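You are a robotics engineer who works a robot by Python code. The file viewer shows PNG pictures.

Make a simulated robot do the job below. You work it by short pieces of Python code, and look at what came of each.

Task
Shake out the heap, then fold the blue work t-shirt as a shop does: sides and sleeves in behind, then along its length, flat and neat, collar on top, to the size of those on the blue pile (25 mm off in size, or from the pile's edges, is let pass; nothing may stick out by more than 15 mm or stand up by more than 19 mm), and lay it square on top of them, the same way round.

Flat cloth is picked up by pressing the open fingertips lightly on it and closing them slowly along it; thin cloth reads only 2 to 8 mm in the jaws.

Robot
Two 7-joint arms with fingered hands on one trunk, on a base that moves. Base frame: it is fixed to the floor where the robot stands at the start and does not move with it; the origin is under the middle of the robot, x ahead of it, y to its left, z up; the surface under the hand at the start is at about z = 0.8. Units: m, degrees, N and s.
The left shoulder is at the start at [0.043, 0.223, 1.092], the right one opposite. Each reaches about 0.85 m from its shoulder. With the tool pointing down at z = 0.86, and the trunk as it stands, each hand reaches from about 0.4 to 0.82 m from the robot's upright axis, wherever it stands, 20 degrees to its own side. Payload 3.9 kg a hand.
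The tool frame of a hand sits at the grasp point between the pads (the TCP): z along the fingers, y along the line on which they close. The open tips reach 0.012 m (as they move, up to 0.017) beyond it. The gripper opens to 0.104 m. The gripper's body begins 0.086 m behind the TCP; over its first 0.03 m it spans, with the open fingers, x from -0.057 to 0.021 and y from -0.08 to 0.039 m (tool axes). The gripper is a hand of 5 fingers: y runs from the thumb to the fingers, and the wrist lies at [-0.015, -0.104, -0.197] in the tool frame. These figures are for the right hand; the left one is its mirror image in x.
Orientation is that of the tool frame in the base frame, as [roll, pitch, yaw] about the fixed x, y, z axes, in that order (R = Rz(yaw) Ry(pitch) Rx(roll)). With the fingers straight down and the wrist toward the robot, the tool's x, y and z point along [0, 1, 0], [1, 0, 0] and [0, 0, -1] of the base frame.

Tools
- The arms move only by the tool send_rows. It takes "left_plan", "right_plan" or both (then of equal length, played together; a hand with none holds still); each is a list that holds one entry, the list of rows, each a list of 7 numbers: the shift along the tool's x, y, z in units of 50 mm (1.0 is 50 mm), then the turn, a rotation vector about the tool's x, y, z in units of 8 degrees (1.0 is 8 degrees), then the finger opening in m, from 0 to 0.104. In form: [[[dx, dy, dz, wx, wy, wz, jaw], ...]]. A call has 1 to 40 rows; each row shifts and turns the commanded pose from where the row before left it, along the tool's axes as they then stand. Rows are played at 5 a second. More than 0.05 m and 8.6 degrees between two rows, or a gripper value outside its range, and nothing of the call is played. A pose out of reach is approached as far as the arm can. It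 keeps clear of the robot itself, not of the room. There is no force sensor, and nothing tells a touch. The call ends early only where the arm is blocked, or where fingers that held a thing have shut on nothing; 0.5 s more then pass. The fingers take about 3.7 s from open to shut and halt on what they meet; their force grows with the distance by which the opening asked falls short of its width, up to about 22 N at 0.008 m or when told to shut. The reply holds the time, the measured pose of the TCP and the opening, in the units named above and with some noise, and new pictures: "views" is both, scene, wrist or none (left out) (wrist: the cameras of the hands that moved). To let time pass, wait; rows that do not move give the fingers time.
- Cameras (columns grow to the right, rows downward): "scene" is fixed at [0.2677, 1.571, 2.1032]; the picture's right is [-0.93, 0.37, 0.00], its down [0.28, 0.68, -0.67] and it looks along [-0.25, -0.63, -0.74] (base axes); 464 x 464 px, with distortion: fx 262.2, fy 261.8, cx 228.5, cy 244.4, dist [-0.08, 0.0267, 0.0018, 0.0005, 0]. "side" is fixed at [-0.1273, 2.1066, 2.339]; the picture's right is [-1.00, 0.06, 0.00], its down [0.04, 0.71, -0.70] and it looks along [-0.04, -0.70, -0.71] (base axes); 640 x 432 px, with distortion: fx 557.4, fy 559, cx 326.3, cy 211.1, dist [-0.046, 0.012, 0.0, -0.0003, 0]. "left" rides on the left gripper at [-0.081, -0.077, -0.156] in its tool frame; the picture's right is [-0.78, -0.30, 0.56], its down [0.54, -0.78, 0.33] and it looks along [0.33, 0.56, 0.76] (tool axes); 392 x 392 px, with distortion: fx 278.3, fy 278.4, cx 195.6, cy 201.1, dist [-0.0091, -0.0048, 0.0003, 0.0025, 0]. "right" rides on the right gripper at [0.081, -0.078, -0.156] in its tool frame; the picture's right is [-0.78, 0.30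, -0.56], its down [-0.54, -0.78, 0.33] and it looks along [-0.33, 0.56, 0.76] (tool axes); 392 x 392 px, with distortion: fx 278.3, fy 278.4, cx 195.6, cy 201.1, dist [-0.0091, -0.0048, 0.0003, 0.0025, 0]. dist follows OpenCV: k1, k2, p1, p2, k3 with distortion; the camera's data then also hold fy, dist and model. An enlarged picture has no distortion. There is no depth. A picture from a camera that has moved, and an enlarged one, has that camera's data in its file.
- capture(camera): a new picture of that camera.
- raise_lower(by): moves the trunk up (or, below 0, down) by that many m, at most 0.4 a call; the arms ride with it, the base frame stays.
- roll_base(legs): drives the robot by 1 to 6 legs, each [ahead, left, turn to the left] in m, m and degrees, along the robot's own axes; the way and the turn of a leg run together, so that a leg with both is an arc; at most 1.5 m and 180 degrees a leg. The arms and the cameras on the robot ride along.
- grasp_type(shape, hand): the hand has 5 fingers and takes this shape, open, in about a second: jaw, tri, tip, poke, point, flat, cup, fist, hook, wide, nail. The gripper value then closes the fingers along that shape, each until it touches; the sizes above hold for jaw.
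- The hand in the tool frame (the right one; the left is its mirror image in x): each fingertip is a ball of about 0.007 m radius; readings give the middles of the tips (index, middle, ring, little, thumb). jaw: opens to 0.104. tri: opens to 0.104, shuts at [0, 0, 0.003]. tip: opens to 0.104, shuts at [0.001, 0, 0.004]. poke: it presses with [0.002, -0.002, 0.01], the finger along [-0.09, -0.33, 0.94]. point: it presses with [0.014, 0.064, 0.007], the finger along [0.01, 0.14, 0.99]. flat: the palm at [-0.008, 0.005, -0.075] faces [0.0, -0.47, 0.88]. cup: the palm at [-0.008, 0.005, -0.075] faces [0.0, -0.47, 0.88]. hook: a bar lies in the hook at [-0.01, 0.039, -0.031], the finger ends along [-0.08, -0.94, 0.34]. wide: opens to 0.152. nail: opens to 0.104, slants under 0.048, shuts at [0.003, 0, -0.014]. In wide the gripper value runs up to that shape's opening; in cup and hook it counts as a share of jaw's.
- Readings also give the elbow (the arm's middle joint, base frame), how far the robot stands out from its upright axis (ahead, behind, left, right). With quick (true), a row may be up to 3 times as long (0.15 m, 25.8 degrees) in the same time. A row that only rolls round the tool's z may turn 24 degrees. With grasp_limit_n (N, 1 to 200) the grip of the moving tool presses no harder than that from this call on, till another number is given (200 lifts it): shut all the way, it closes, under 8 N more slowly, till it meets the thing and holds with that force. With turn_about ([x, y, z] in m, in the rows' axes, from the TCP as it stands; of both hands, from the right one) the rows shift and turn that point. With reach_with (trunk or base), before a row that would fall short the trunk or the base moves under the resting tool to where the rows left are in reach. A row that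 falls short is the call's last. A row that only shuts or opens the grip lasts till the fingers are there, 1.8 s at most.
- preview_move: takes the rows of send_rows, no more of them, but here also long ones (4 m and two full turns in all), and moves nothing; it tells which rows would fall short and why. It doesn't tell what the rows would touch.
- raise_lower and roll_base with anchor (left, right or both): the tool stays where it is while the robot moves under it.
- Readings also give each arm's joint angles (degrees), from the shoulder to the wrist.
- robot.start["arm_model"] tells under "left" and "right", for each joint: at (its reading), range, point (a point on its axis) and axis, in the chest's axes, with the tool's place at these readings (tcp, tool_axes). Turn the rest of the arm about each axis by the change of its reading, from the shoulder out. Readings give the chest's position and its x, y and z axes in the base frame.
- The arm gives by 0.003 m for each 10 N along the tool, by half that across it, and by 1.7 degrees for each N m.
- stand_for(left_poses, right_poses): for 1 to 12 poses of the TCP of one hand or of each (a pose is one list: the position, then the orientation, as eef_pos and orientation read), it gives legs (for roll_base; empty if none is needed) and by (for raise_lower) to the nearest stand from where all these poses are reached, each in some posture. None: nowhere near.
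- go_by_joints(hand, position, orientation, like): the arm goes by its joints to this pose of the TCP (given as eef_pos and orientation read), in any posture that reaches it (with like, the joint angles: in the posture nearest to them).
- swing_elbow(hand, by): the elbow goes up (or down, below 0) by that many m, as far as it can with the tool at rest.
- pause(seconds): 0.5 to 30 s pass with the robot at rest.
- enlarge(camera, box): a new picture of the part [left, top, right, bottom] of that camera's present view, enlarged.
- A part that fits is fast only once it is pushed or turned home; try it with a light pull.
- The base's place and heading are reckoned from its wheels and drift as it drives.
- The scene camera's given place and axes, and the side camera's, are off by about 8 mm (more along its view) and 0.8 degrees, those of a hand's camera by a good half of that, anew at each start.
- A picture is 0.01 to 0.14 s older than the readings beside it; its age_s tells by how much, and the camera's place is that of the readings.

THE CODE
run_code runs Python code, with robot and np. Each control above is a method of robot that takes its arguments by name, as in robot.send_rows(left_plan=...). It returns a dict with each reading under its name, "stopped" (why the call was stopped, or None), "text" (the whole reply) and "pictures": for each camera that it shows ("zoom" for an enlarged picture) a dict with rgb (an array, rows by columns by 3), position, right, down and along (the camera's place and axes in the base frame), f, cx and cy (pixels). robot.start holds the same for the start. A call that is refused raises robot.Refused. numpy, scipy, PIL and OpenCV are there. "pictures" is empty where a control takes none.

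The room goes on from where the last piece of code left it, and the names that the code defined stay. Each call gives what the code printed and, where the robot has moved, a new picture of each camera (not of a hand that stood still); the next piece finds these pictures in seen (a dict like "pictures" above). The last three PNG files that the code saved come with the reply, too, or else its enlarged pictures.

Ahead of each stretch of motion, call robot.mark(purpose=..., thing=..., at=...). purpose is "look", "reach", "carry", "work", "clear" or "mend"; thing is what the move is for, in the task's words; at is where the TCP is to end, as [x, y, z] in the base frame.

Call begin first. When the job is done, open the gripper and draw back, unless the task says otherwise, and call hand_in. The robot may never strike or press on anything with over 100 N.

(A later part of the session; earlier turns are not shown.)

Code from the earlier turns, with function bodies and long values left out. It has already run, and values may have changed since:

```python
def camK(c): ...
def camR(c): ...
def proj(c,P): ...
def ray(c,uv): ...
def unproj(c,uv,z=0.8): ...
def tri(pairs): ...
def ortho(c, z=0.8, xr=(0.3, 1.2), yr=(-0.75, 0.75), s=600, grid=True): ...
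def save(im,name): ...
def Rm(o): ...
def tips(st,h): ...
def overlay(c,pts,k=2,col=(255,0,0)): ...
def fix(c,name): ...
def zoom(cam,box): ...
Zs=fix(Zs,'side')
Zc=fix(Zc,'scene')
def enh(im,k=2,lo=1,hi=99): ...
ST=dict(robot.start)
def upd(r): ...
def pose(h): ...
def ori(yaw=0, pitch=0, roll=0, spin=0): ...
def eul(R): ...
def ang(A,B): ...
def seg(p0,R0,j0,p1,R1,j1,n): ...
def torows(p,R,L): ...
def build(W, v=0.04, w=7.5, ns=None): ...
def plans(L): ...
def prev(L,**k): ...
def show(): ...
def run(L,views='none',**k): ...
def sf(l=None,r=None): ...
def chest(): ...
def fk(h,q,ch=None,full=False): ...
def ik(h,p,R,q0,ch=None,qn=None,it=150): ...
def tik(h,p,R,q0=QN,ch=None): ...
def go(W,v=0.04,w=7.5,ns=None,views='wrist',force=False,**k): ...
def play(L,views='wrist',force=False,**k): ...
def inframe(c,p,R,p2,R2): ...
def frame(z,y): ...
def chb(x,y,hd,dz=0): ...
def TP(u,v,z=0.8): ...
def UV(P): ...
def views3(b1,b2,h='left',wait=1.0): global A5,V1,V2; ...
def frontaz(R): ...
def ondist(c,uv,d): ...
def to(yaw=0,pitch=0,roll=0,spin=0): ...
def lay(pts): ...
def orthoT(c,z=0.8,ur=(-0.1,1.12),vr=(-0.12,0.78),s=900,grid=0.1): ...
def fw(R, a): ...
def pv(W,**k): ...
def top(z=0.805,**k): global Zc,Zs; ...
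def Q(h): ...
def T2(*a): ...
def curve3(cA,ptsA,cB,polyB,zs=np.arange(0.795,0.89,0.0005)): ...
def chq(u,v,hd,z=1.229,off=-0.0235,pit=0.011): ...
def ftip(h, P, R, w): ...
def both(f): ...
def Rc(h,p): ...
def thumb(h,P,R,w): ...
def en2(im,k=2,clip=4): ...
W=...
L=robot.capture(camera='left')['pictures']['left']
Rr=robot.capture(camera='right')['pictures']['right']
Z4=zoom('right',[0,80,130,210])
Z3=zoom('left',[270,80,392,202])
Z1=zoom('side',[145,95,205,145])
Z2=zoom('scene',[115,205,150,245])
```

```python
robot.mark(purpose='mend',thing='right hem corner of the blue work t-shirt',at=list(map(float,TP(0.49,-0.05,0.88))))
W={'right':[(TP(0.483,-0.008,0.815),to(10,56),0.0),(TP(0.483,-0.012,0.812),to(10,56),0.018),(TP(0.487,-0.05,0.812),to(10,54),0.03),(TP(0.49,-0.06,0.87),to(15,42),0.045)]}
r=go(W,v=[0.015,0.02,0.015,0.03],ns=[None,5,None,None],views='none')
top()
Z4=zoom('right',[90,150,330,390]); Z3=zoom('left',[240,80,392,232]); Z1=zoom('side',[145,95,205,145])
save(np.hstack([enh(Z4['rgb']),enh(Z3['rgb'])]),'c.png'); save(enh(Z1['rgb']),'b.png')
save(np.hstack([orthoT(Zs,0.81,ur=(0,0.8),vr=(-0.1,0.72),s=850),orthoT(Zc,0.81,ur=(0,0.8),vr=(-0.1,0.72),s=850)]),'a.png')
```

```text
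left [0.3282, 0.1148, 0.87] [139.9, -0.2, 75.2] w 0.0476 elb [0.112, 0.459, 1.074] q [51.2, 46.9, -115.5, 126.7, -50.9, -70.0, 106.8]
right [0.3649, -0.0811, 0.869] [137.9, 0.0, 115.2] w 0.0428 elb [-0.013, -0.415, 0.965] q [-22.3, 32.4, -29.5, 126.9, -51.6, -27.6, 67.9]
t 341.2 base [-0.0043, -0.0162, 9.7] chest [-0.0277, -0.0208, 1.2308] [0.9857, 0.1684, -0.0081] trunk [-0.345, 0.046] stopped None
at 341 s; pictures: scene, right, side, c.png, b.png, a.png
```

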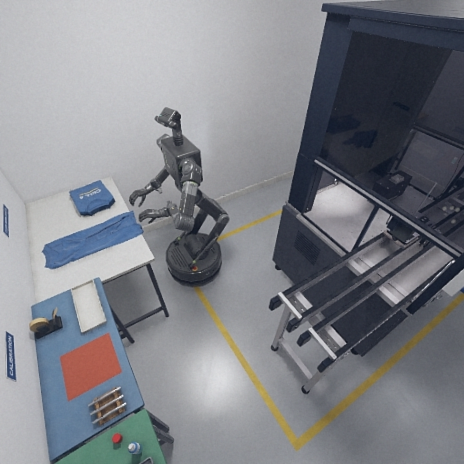

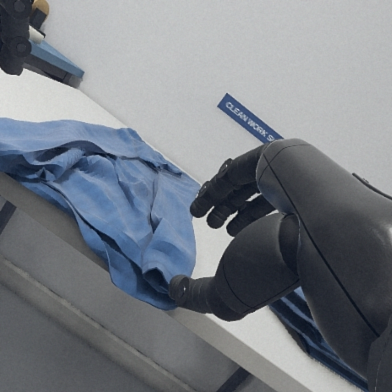

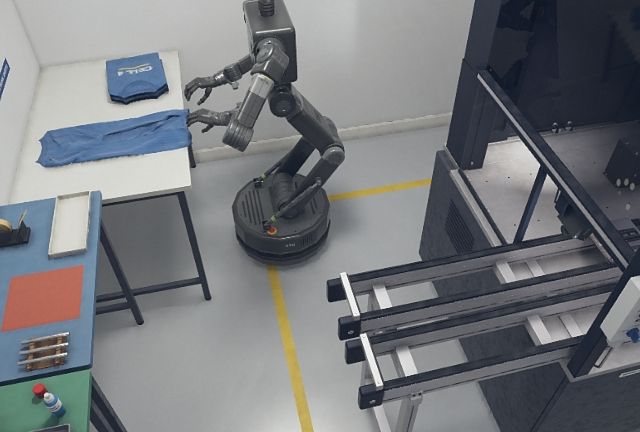

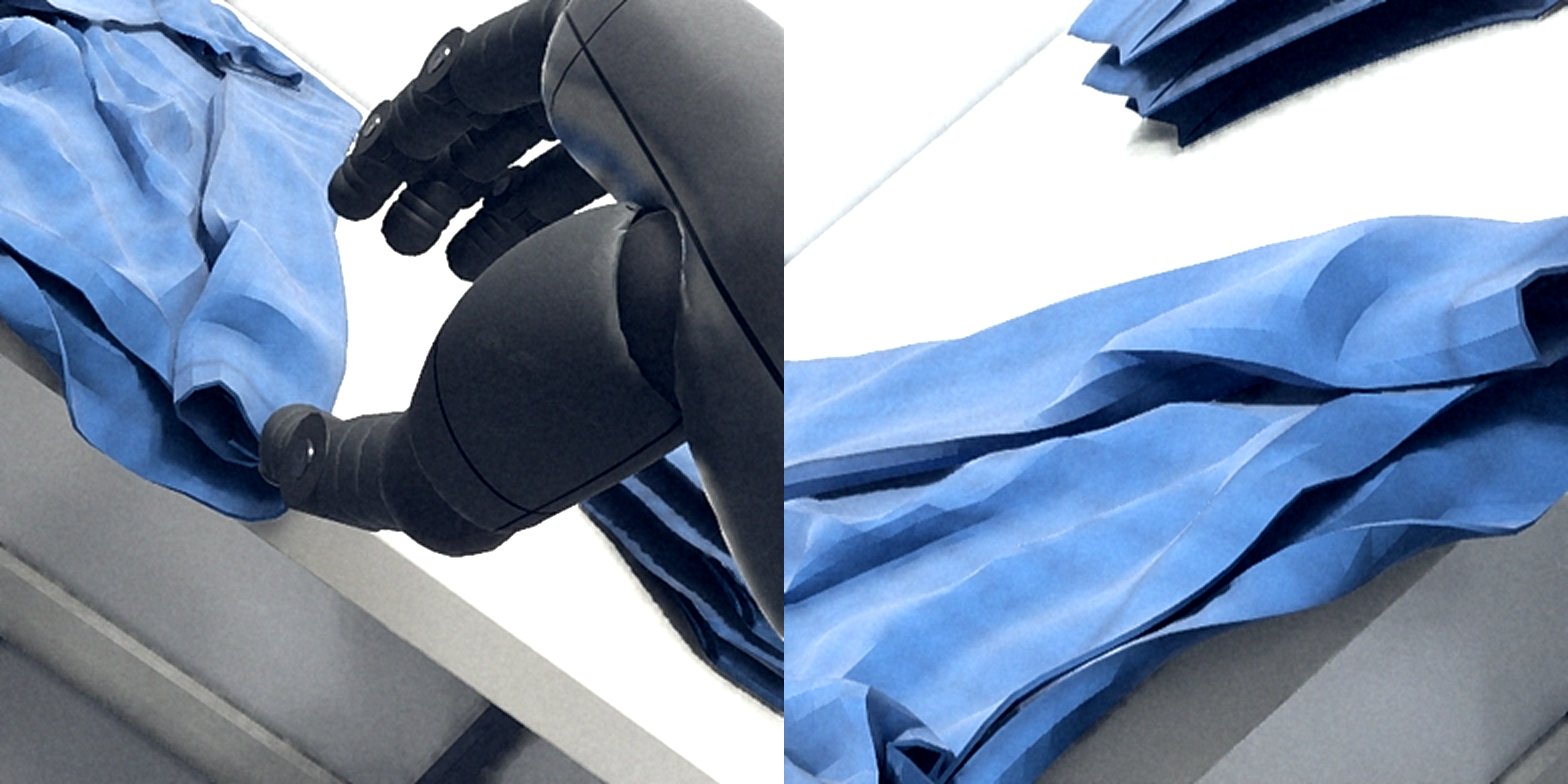

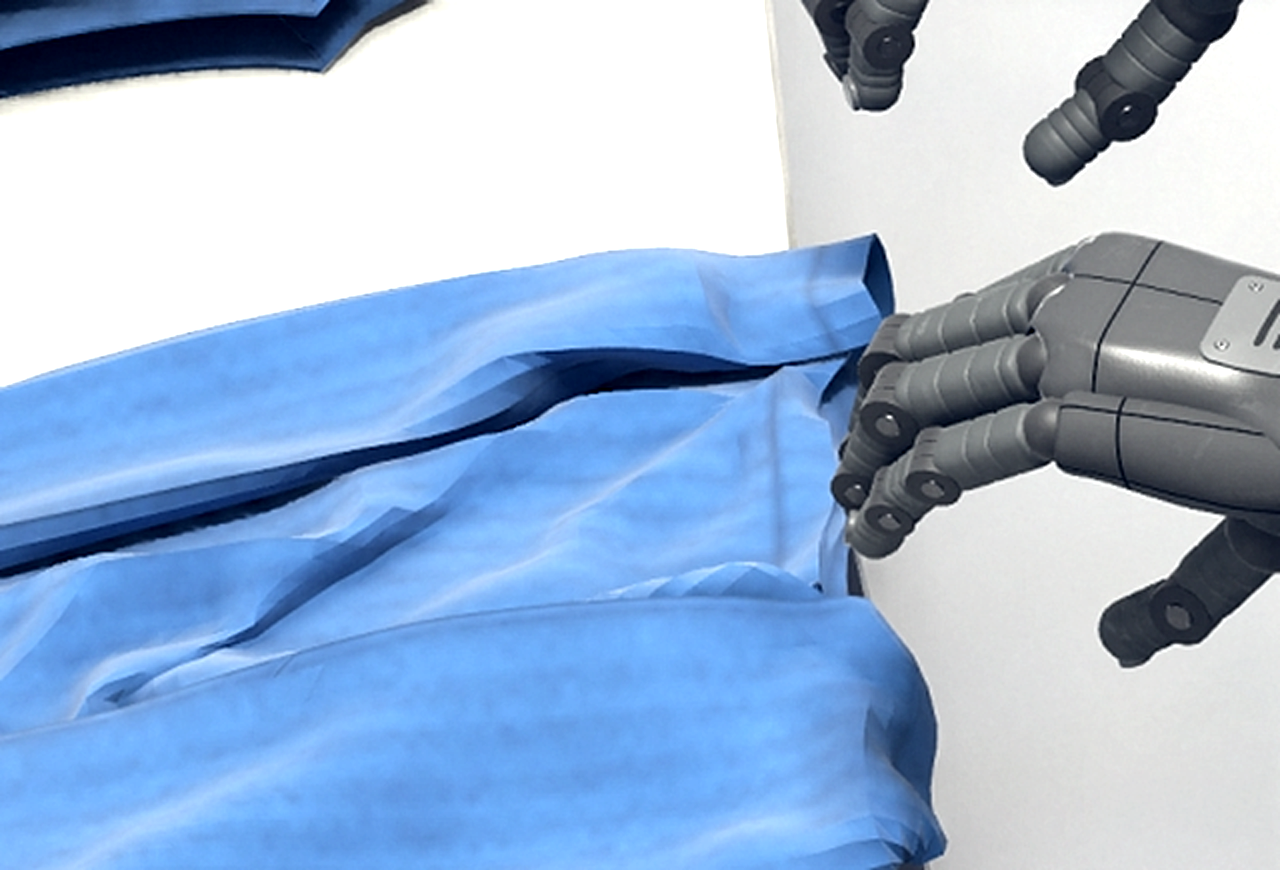

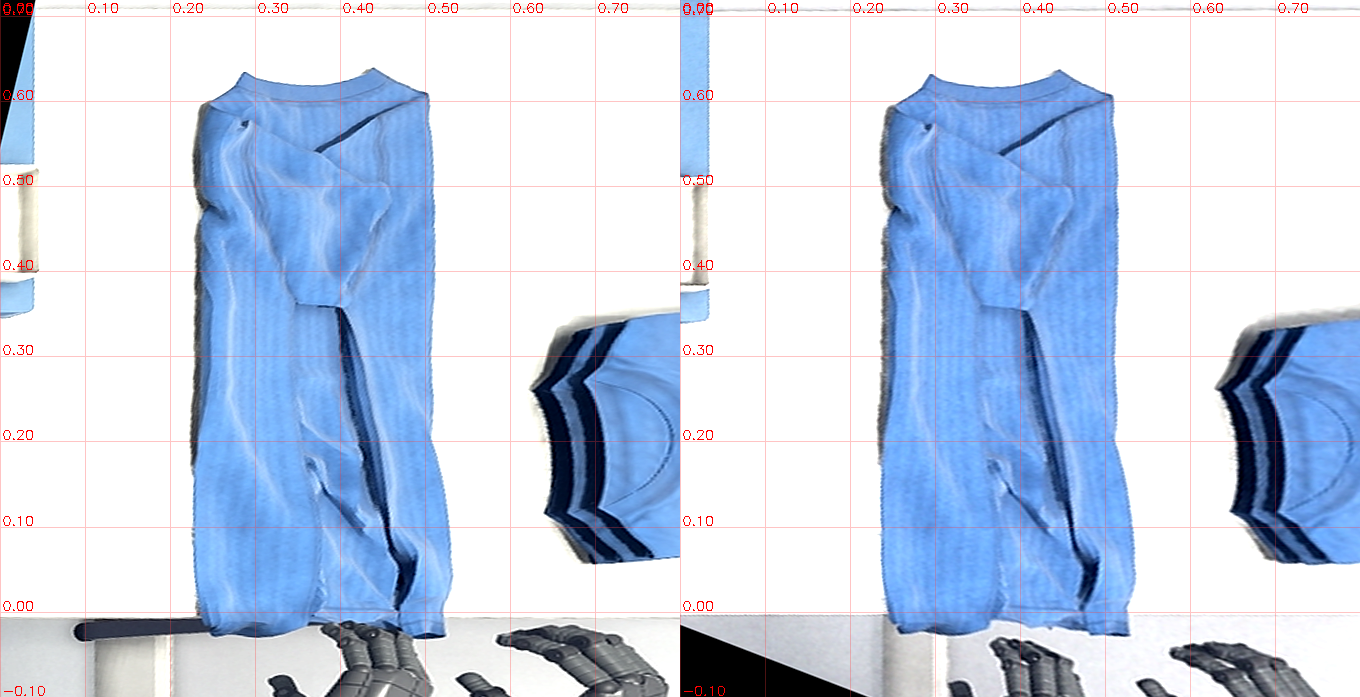

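```python
Z4=zoom('right',[120,240,210,330]); Z3=zoom('left',[332,100,392,160]); Z1=zoom('side',[170,100,200,125]); Z2=zoom('scene',[122,205,142,225])
save(np.hstack([enh(Z4['rgb']),enh(Z3['rgb'])]),'c.png'); save(enh(Z1['rgb']),'b.png'); save(enh(Z2['rgb']),'a.png')
```

```text
at 341 s; pictures: c.png, b.png, a.png
```

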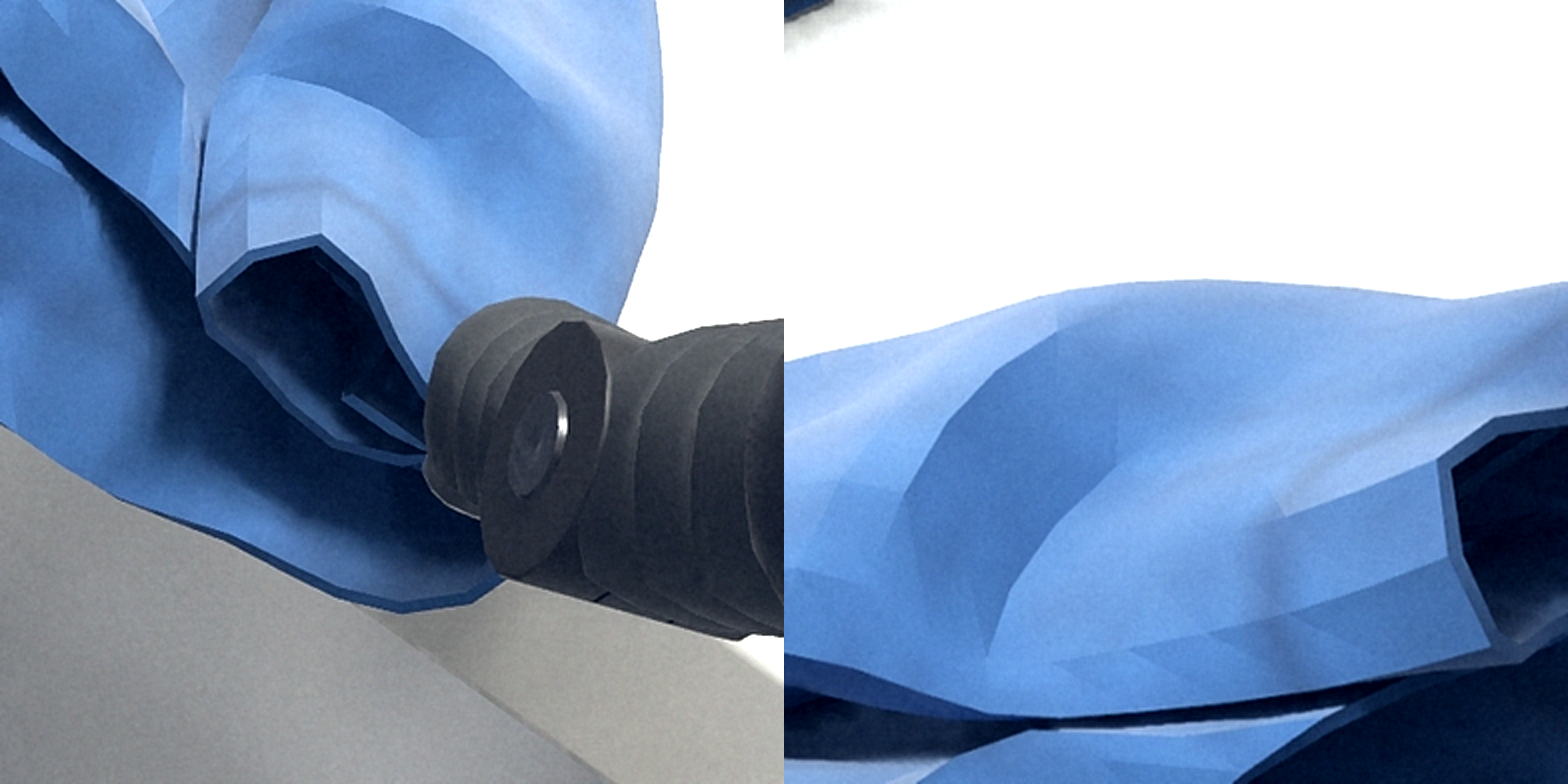

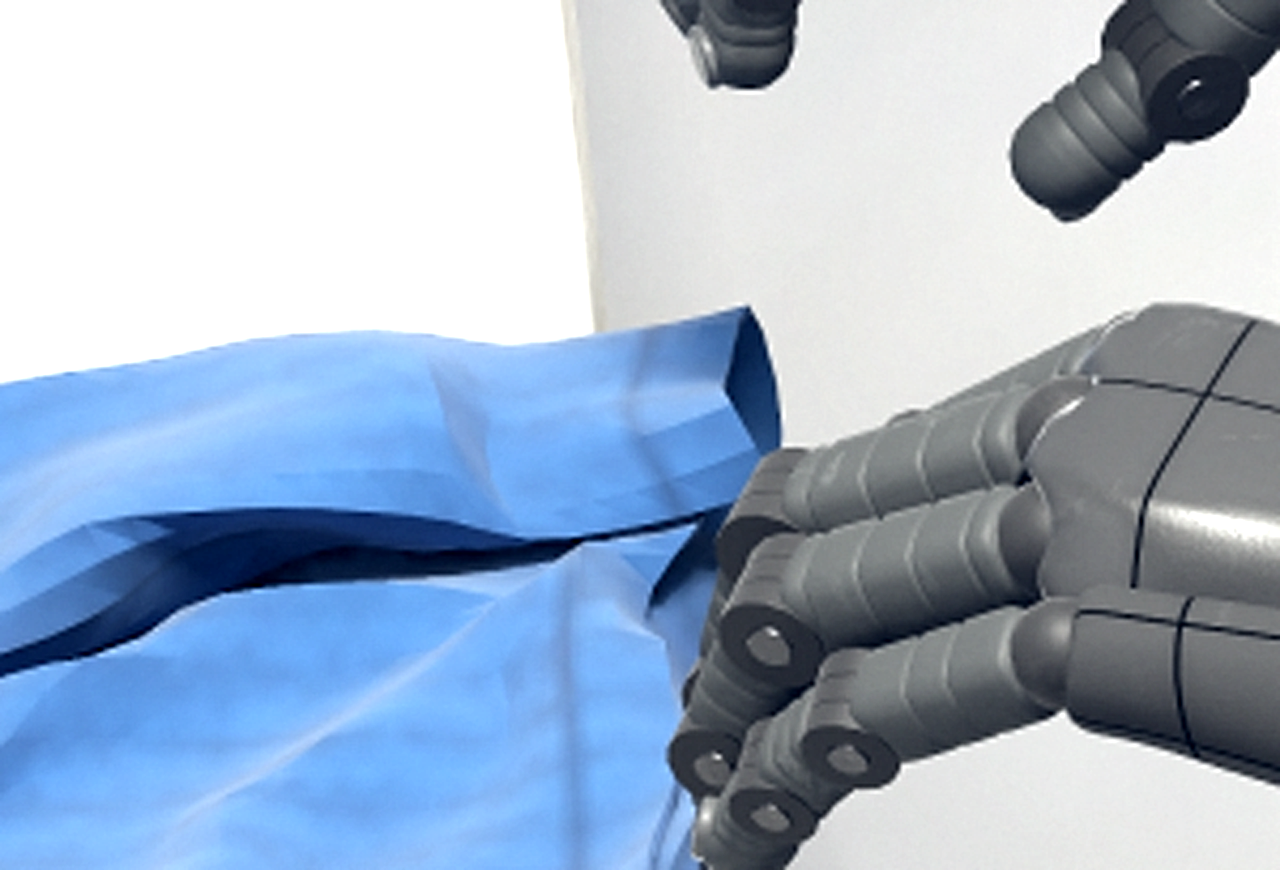

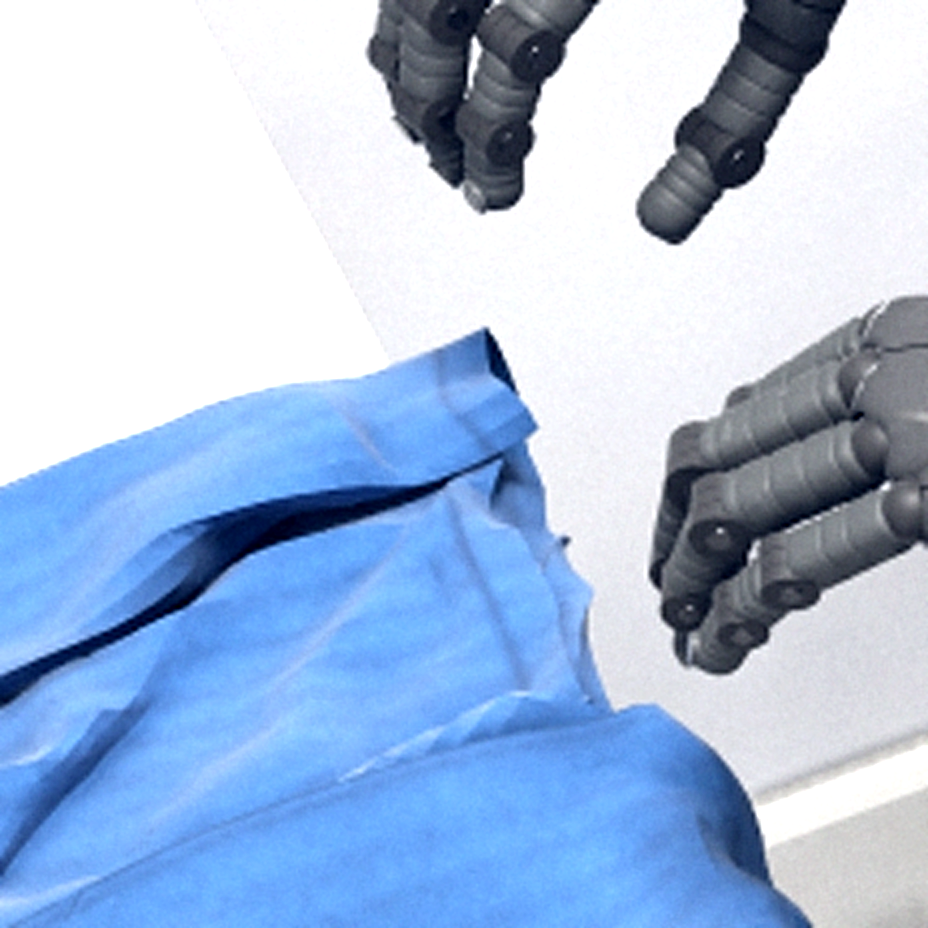

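```python
A=T2((Z4,(320,240)),(Z3,(706,422)),(Z1,(725,388)),(Z2,(488,375)))
B=T2((Z4,(248,252)),(Z3,(658,460)),(Z1,(737,420)))
C=T2((Z4,(202,298)),(Z3,(672,560)),(Z2,(530,415)))
D=T2((Z4,(207,330)),(Z3,(716,655)))
E=T2((Z1,(748,307)),(Z2,(487,328)))
for px in ((270,385),(335,443),(415,462),(365,278),(400,608),(230,540)):
    o=Z4['position']; P=unproj(Z4,np.array([px])/2,0.80)[0]; a=UV(np.array(o))[0]; b=UV(P)[0]
    t=(-0.027-a[1])/(b[1]-a[1]); print(px,(a+t*(b-a)).round(3))
print(UV(tips(ST,'right')).round(3))
```

```text
[ 0.484 -0.024  0.825] [array([ 9.3, 15.2]), array([-32. ,   5.2]), array([-6.8, -6.3]), array([9. , 3.4])]
[ 0.477 -0.028  0.823] [array([6.7, 3. ]), array([-13.2,  24. ]), array([ 3.3, -6.8])]
[ 0.477 -0.028  0.817] [array([10.7, -0.4]), array([-7.2, 11.6]), array([2.2, 0.2])]
[ 0.477 -0.027  0.812] [array([-4.9,  6.4]), array([-8.3, -7.1])]
[ 0.538 -0.03   0.801] [array([ 1.6, -2.4]), array([-0.2,  2. ])]
(270, 385) [ 0.485 -0.027  0.812]
(335, 443) [ 0.494 -0.027  0.812]
(415, 462) [ 0.501 -0.027  0.815]
(365, 278) [ 0.486 -0.027  0.827]
(400, 608) [ 0.509 -0.027  0.801]
(230, 540) [ 0.492 -0.027  0.797]
[[ 0.478 -0.036  0.885]
 [ 0.494 -0.032  0.885]
 [ 0.512 -0.029  0.889]
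 [ 0.527 -0.033  0.898]
 [ 0.497 -0.078  0.847]]
at 341 s; pictures: none, as the robot has not moved
```

```python
robot.mark(purpose='mend',thing='right side of the blue work t-shirt (unroll and fold it in)',at=list(map(float,TP(0.485,0.0,0.83))))
Rg=to(10,57)
r=go({'right':[thumb('right',TP(0.4895,-0.062,0.826),Rg,0.03),thumb('right',TP(0.4875,-0.038,0.819),Rg,0.03)]},v=[0.02,0.012],views='none')
print(UV(tips(ST,'right')).round(3))
Z4=zoom('right',[130,200,270,340]); Z3=zoom('left',[312,90,392,170]); Z1=zoom('side',[170,100,200,125])
save(np.hstack([enh(Z4['rgb']),enh(Z3['rgb'])]),'c.png'); save(enh(Z1['rgb']),'b.png')
```

```text
left [0.3282, 0.1152, 0.8701] [139.9, -0.2, 75.2] w 0.0476 elb [0.112, 0.459, 1.074] q [51.2, 46.9, -115.5, 126.6, -50.9, -70.0, 106.8]
right [0.3939, -0.0713, 0.8403] [123.1, -0.1, 110.4] w 0.0319 elb [-0.029, -0.357, 0.937] q [-21.3, 20.8, -27.6, 108.1, -116.5, -26.0, 125.0]
t 343.2 base [-0.0043, -0.0162, 9.7] chest [-0.0278, -0.0205, 1.231] [0.9857, 0.1684, -0.008] trunk [-0.345, 0.046] stopped None
[[ 0.478 -0.014  0.856]
 [ 0.494 -0.011  0.856]
 [ 0.511 -0.011  0.86 ]
 [ 0.527 -0.016  0.868]
 [ 0.488 -0.038  0.819]]
at 343 s; pictures: scene, right, side, c.png, b.png
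```

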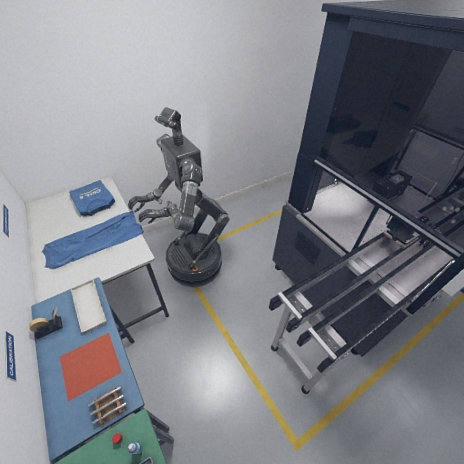

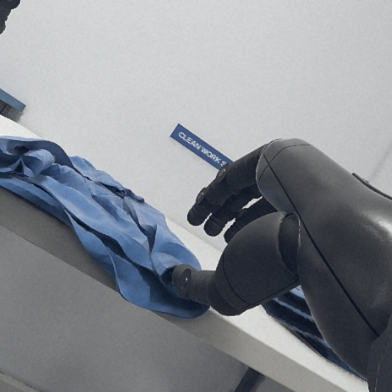

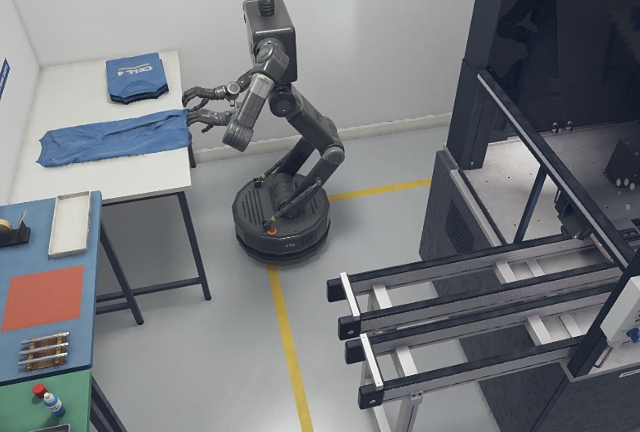

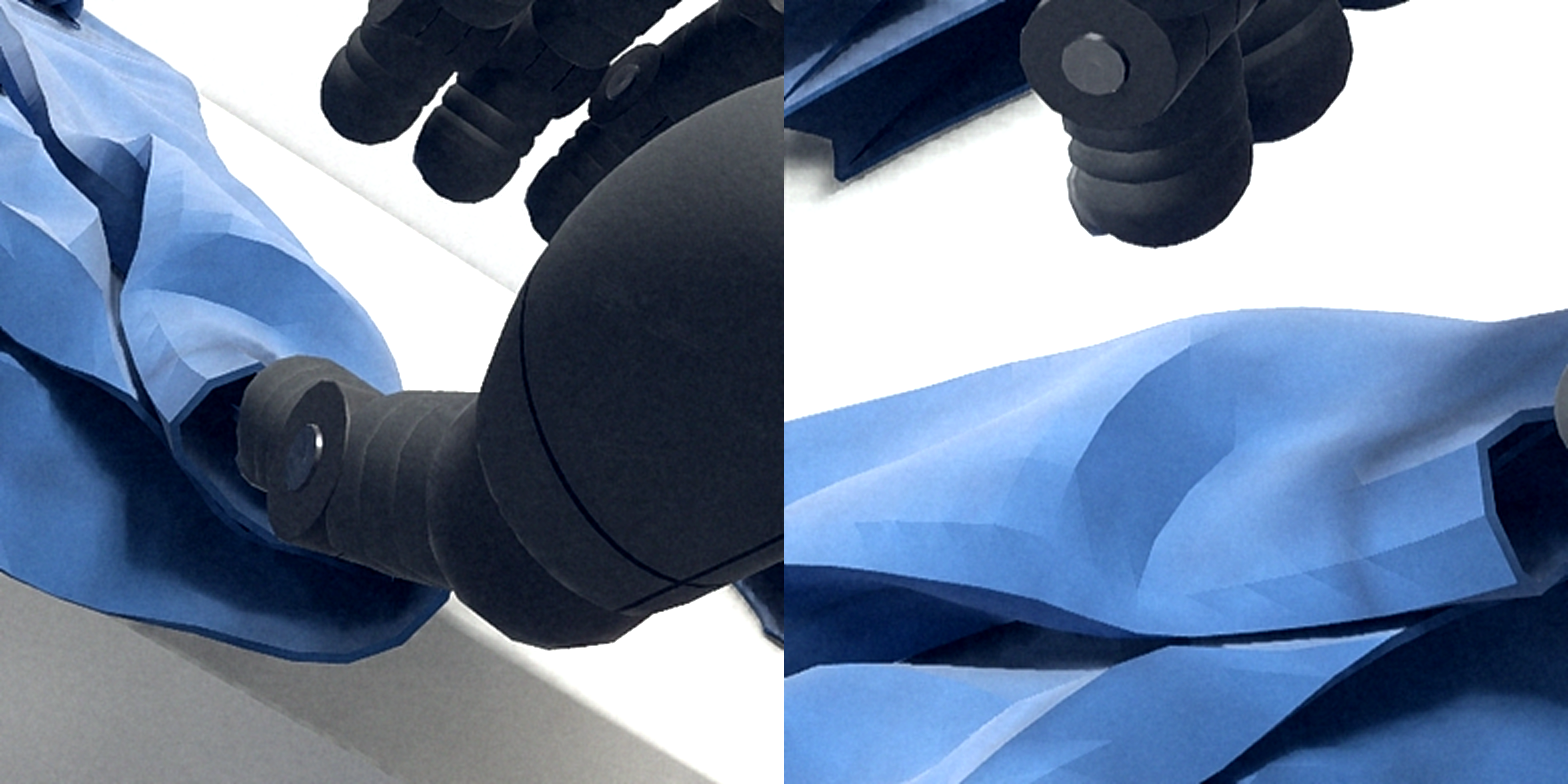

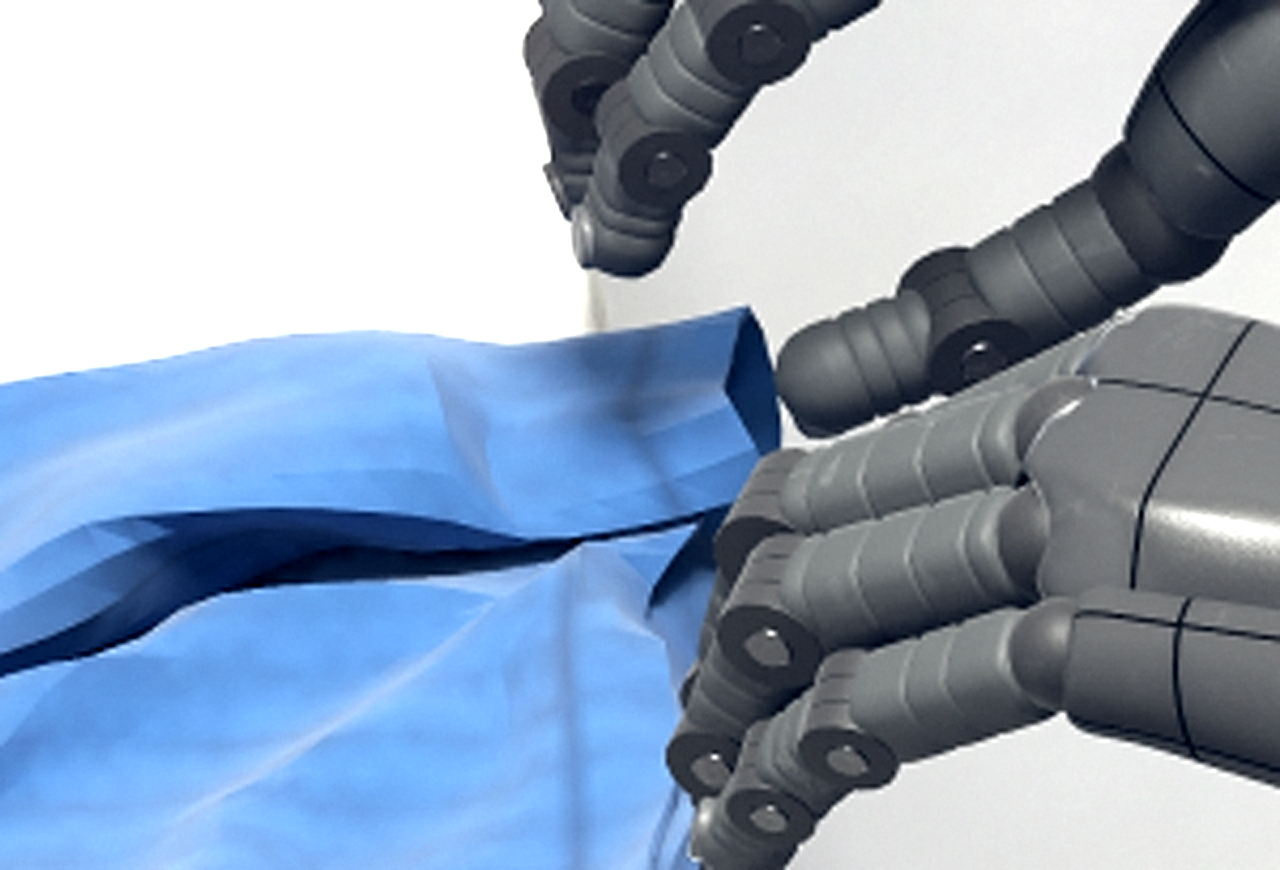

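```python
r=go({'right':[thumb('right',TP(0.4858,-0.036,0.8145),Rg,0.03),thumb('right',TP(0.484,-0.012,0.8145),Rg,0.03)]},v=[0.006,0.007],views='none')
print(UV(tips(ST,'right')).round(3))
Z4=zoom('right',[130,200,270,340]); Z3=zoom('left',[312,90,392,170]); Z1=zoom('side',[160,100,200,130])
save(np.hstack([enh(Z4['rgb']),enh(Z3['rgb'])]),'c.png'); save(enh(Z1['rgb']),'b.png')
```

```text
left [0.3283, 0.1151, 0.87] [139.9, -0.2, 75.2] w 0.0476 elb [0.112, 0.459, 1.074] q [51.2, 46.9, -115.5, 126.6, -50.9, -70.0, 106.8]
right [0.4187, -0.0624, 0.835] [123.0, -0.1, 109.9] w 0.0319 elb [-0.01, -0.342, 0.927] q [-17.0, 18.7, -27.7, 104.3, -115.2, -24.9, 124.1]
t 344.6 base [-0.0043, -0.0162, 9.7] chest [-0.0276, -0.0204, 1.2309] [0.9857, 0.1684, -0.0082] trunk [-0.345, 0.046] stopped None
[[ 0.474  0.012  0.851]
 [ 0.489  0.015  0.851]
 [ 0.507  0.015  0.854]
 [ 0.523  0.009  0.863]
 [ 0.483 -0.012  0.814]]
at 345 s; pictures: scene, right, side, c.png, b.png
```

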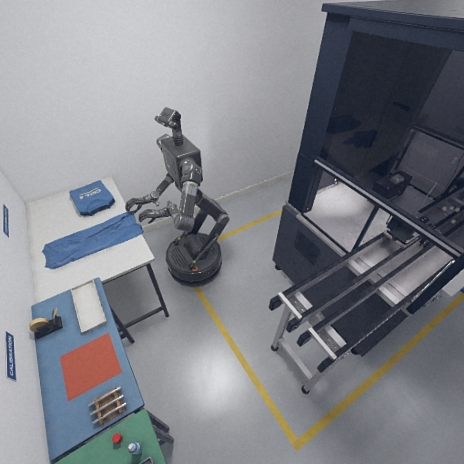

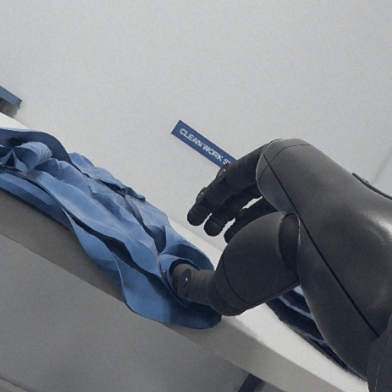

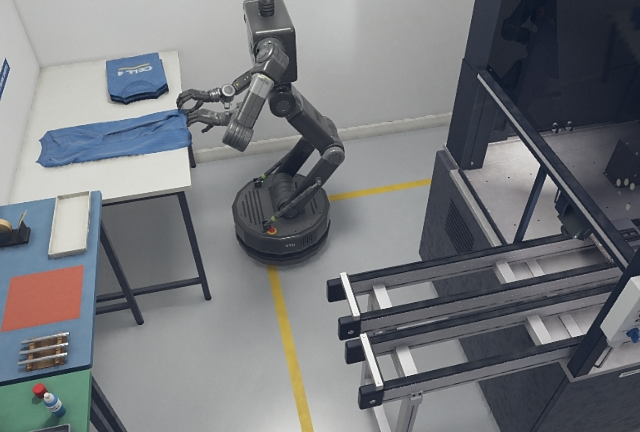

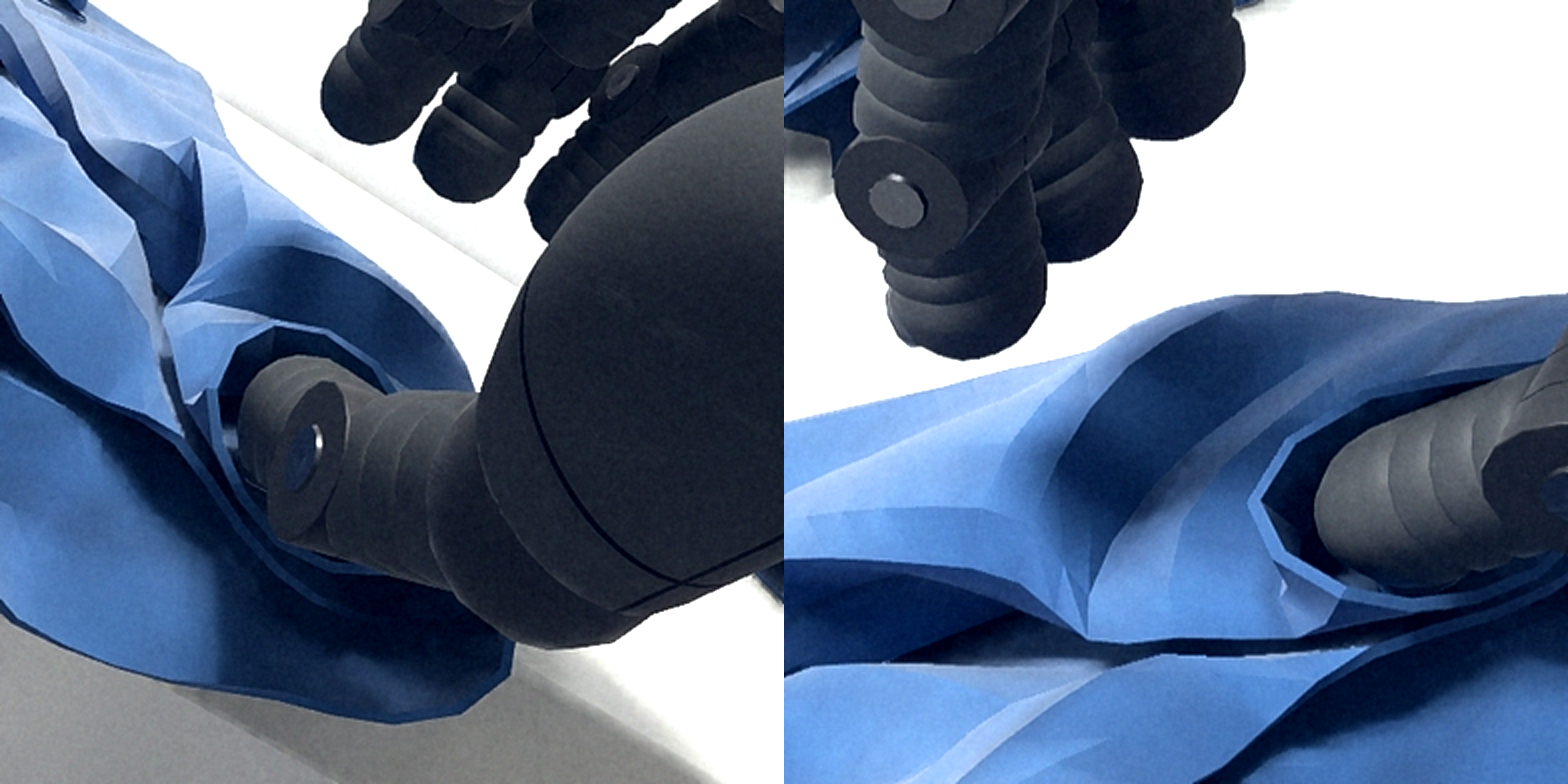

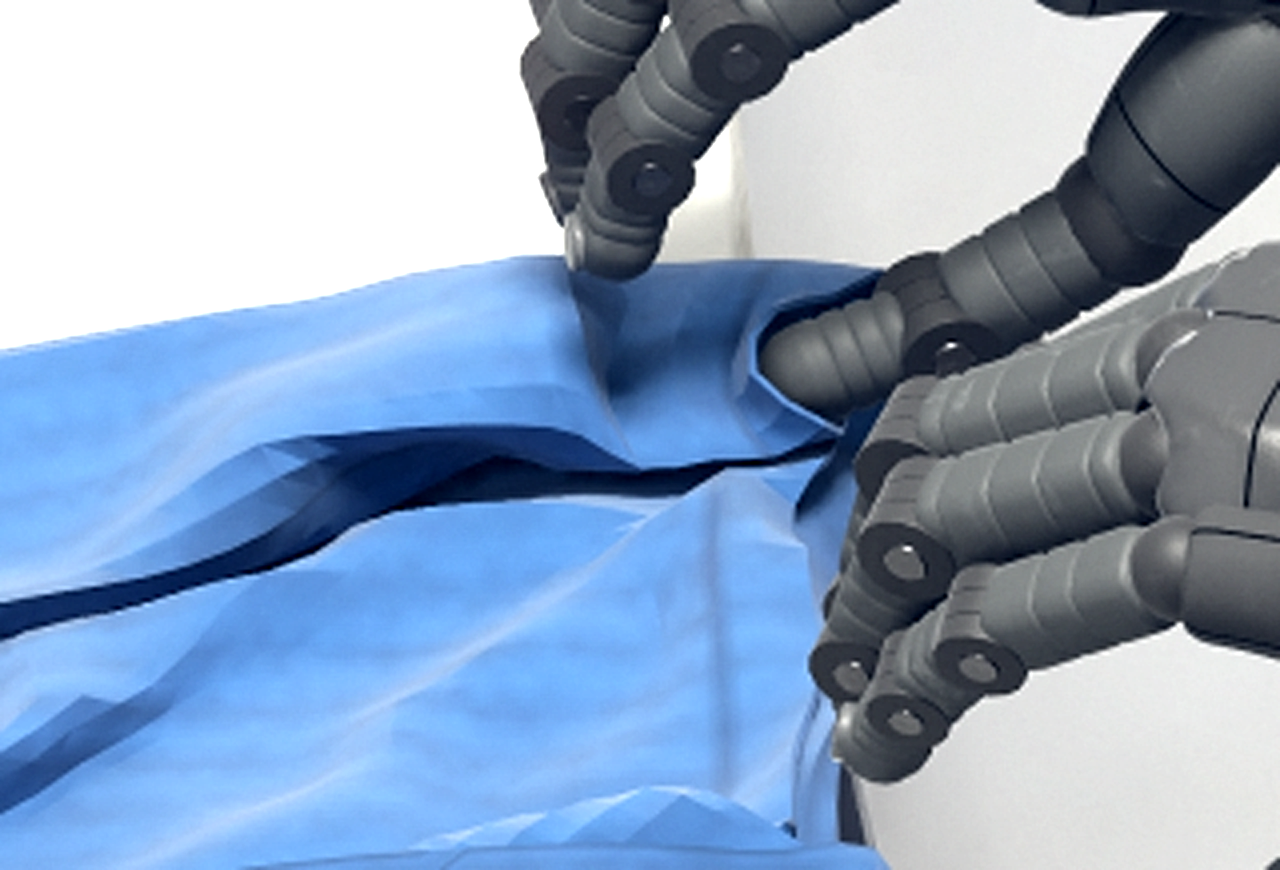

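```python
Rg2=to(12,33)
r=go({'right':[thumb('right',TP(0.483,-0.011,0.8145),Rg2,0.022),thumb('right',TP(0.483,-0.010,0.8145),Rg2,0.0),(None,None,0.0)]},ns=[4,5,3],views='none')
print(UV(tips(ST,'right')).round(3))
Z4=zoom('right',[130,170,270,310]); Z3=zoom('left',[312,90,392,170]); Z1=zoom('side',[160,100,200,130])
save(np.hstack([enh(Z4['rgb']),enh(Z3['rgb'])]),'c.png'); save(enh(Z1['rgb']),'b.png')
```

```text
left [0.3286, 0.115, 0.8699] [140.0, -0.2, 75.2] w 0.0476 elb [0.112, 0.46, 1.074] q [51.2, 47.0, -115.5, 126.8, -50.9, -70.0, 106.7]
right [0.4156, -0.0632, 0.8227] [147.1, 0.2, 112.0] w 0.006 elb [0.061, -0.393, 0.944] q [-5.9, 31.1, -38.3, 117.0, -35.1, -38.7, 60.0]
t 348.6 base [-0.0043, -0.0162, 9.7] chest [-0.0272, -0.0206, 1.2302] [0.9857, 0.1684, -0.0087] trunk [-0.345, 0.046] stopped None
[[ 0.474  0.004  0.825]
 [ 0.49   0.007  0.826]
 [ 0.507  0.006  0.826]
 [ 0.524  0.004  0.837]
 [ 0.481 -0.009  0.819]]
at 349 s; pictures: scene, right, side, c.png, b.png
```

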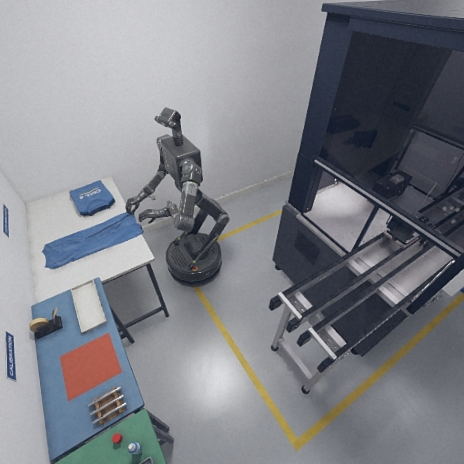

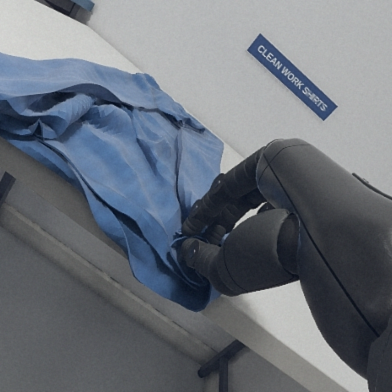

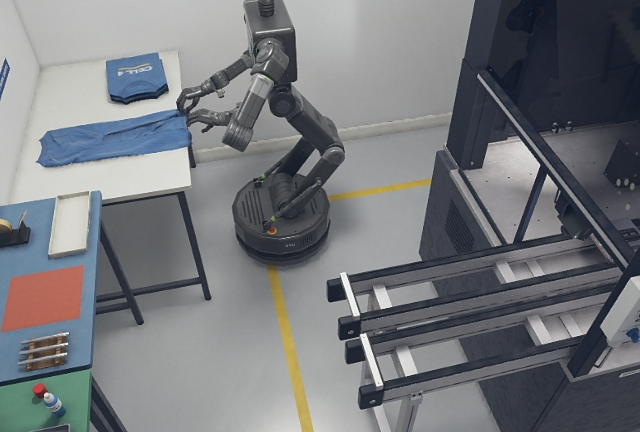

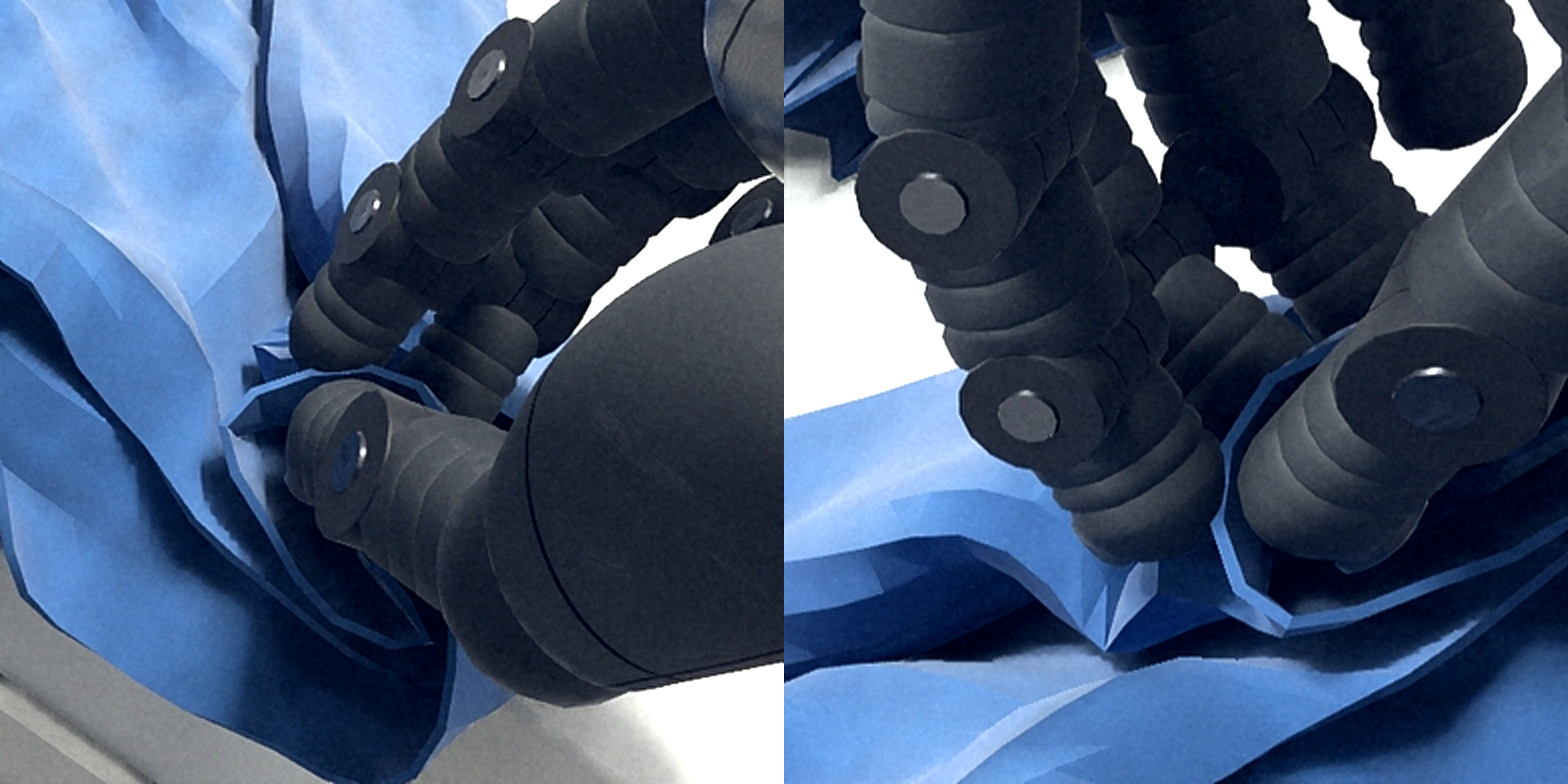

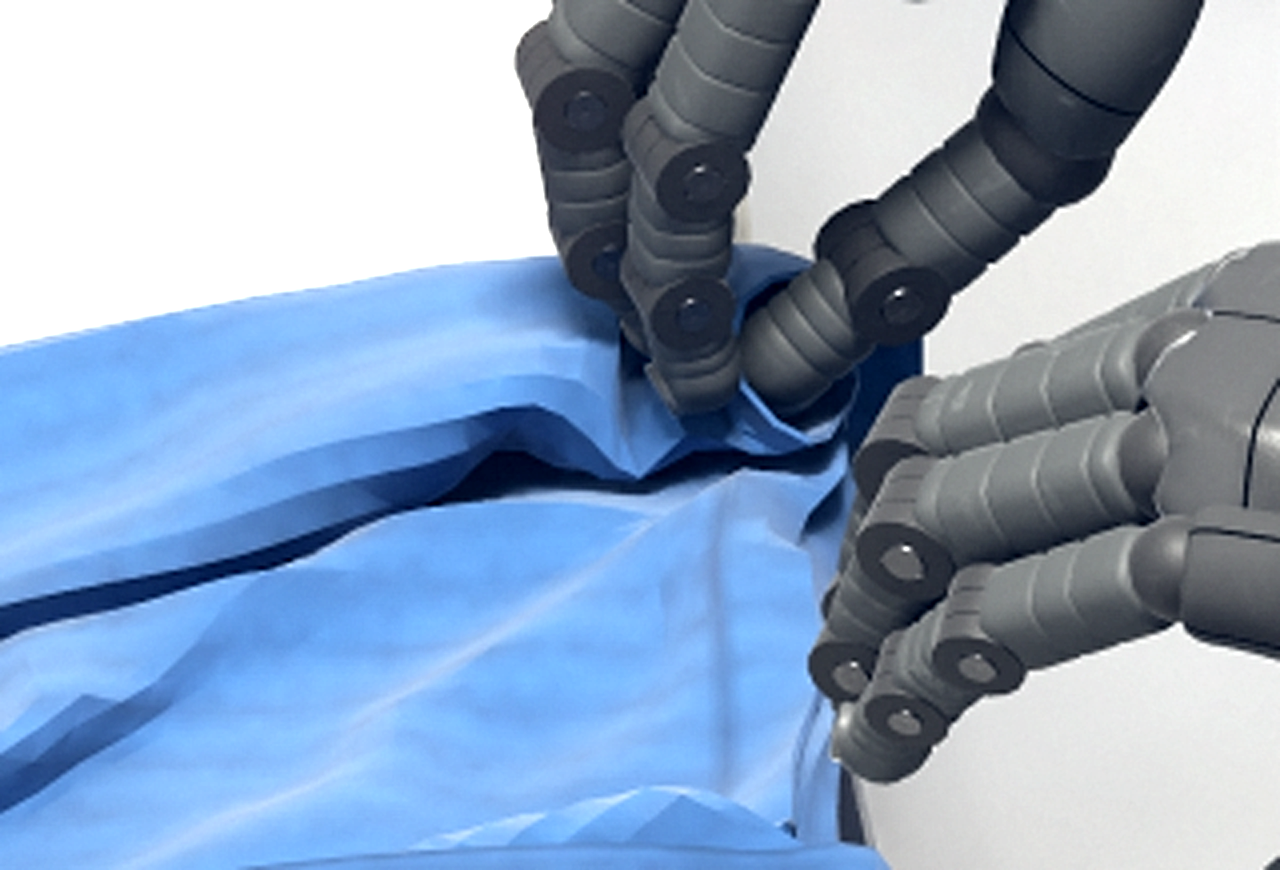

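```python
r=go({'right':[(TP(0.475,-0.015,0.845),to(12,42),0.0),(TP(0.452,-0.018,0.868),to(12,50),0.0)]},v=0.014,views='none')
print(UV(tips(ST,'right')).round(3))
Z4=zoom('right',[90,170,300,380]); Z3=zoom('left',[252,60,392,200]); Z1=zoom('side',[130,95,205,145])
save(np.hstack([enh(Z4['rgb']),enh(Z3['rgb'])]),'c.png'); save(enh(Z1['rgb']),'b.png')
```

```text
left [0.328, 0.1152, 0.87] [139.9, -0.2, 75.2] w 0.0476 elb [0.112, 0.46, 1.074] q [51.2, 47.0, -115.5, 126.8, -50.9, -70.0, 106.7]
right [0.3971, -0.0358, 0.8672] [129.9, 0.3, 112.2] w 0.0041 elb [-0.021, -0.337, 0.927] q [-18.9, 17.6, -28.9, 116.8, -73.3, -21.2, 78.6]
t 350.2 base [-0.0043, -0.0162, 9.7] chest [-0.0278, -0.0202, 1.2301] [0.9857, 0.1684, -0.0083] trunk [-0.345, 0.046] stopped None
[[ 0.443 -0.011  0.873]
 [ 0.46  -0.007  0.872]
 [ 0.478 -0.011  0.87 ]
 [ 0.494 -0.015  0.88 ]
 [ 0.449 -0.02   0.863]]
at 350 s; pictures: scene, right, side, c.png, b.png
```

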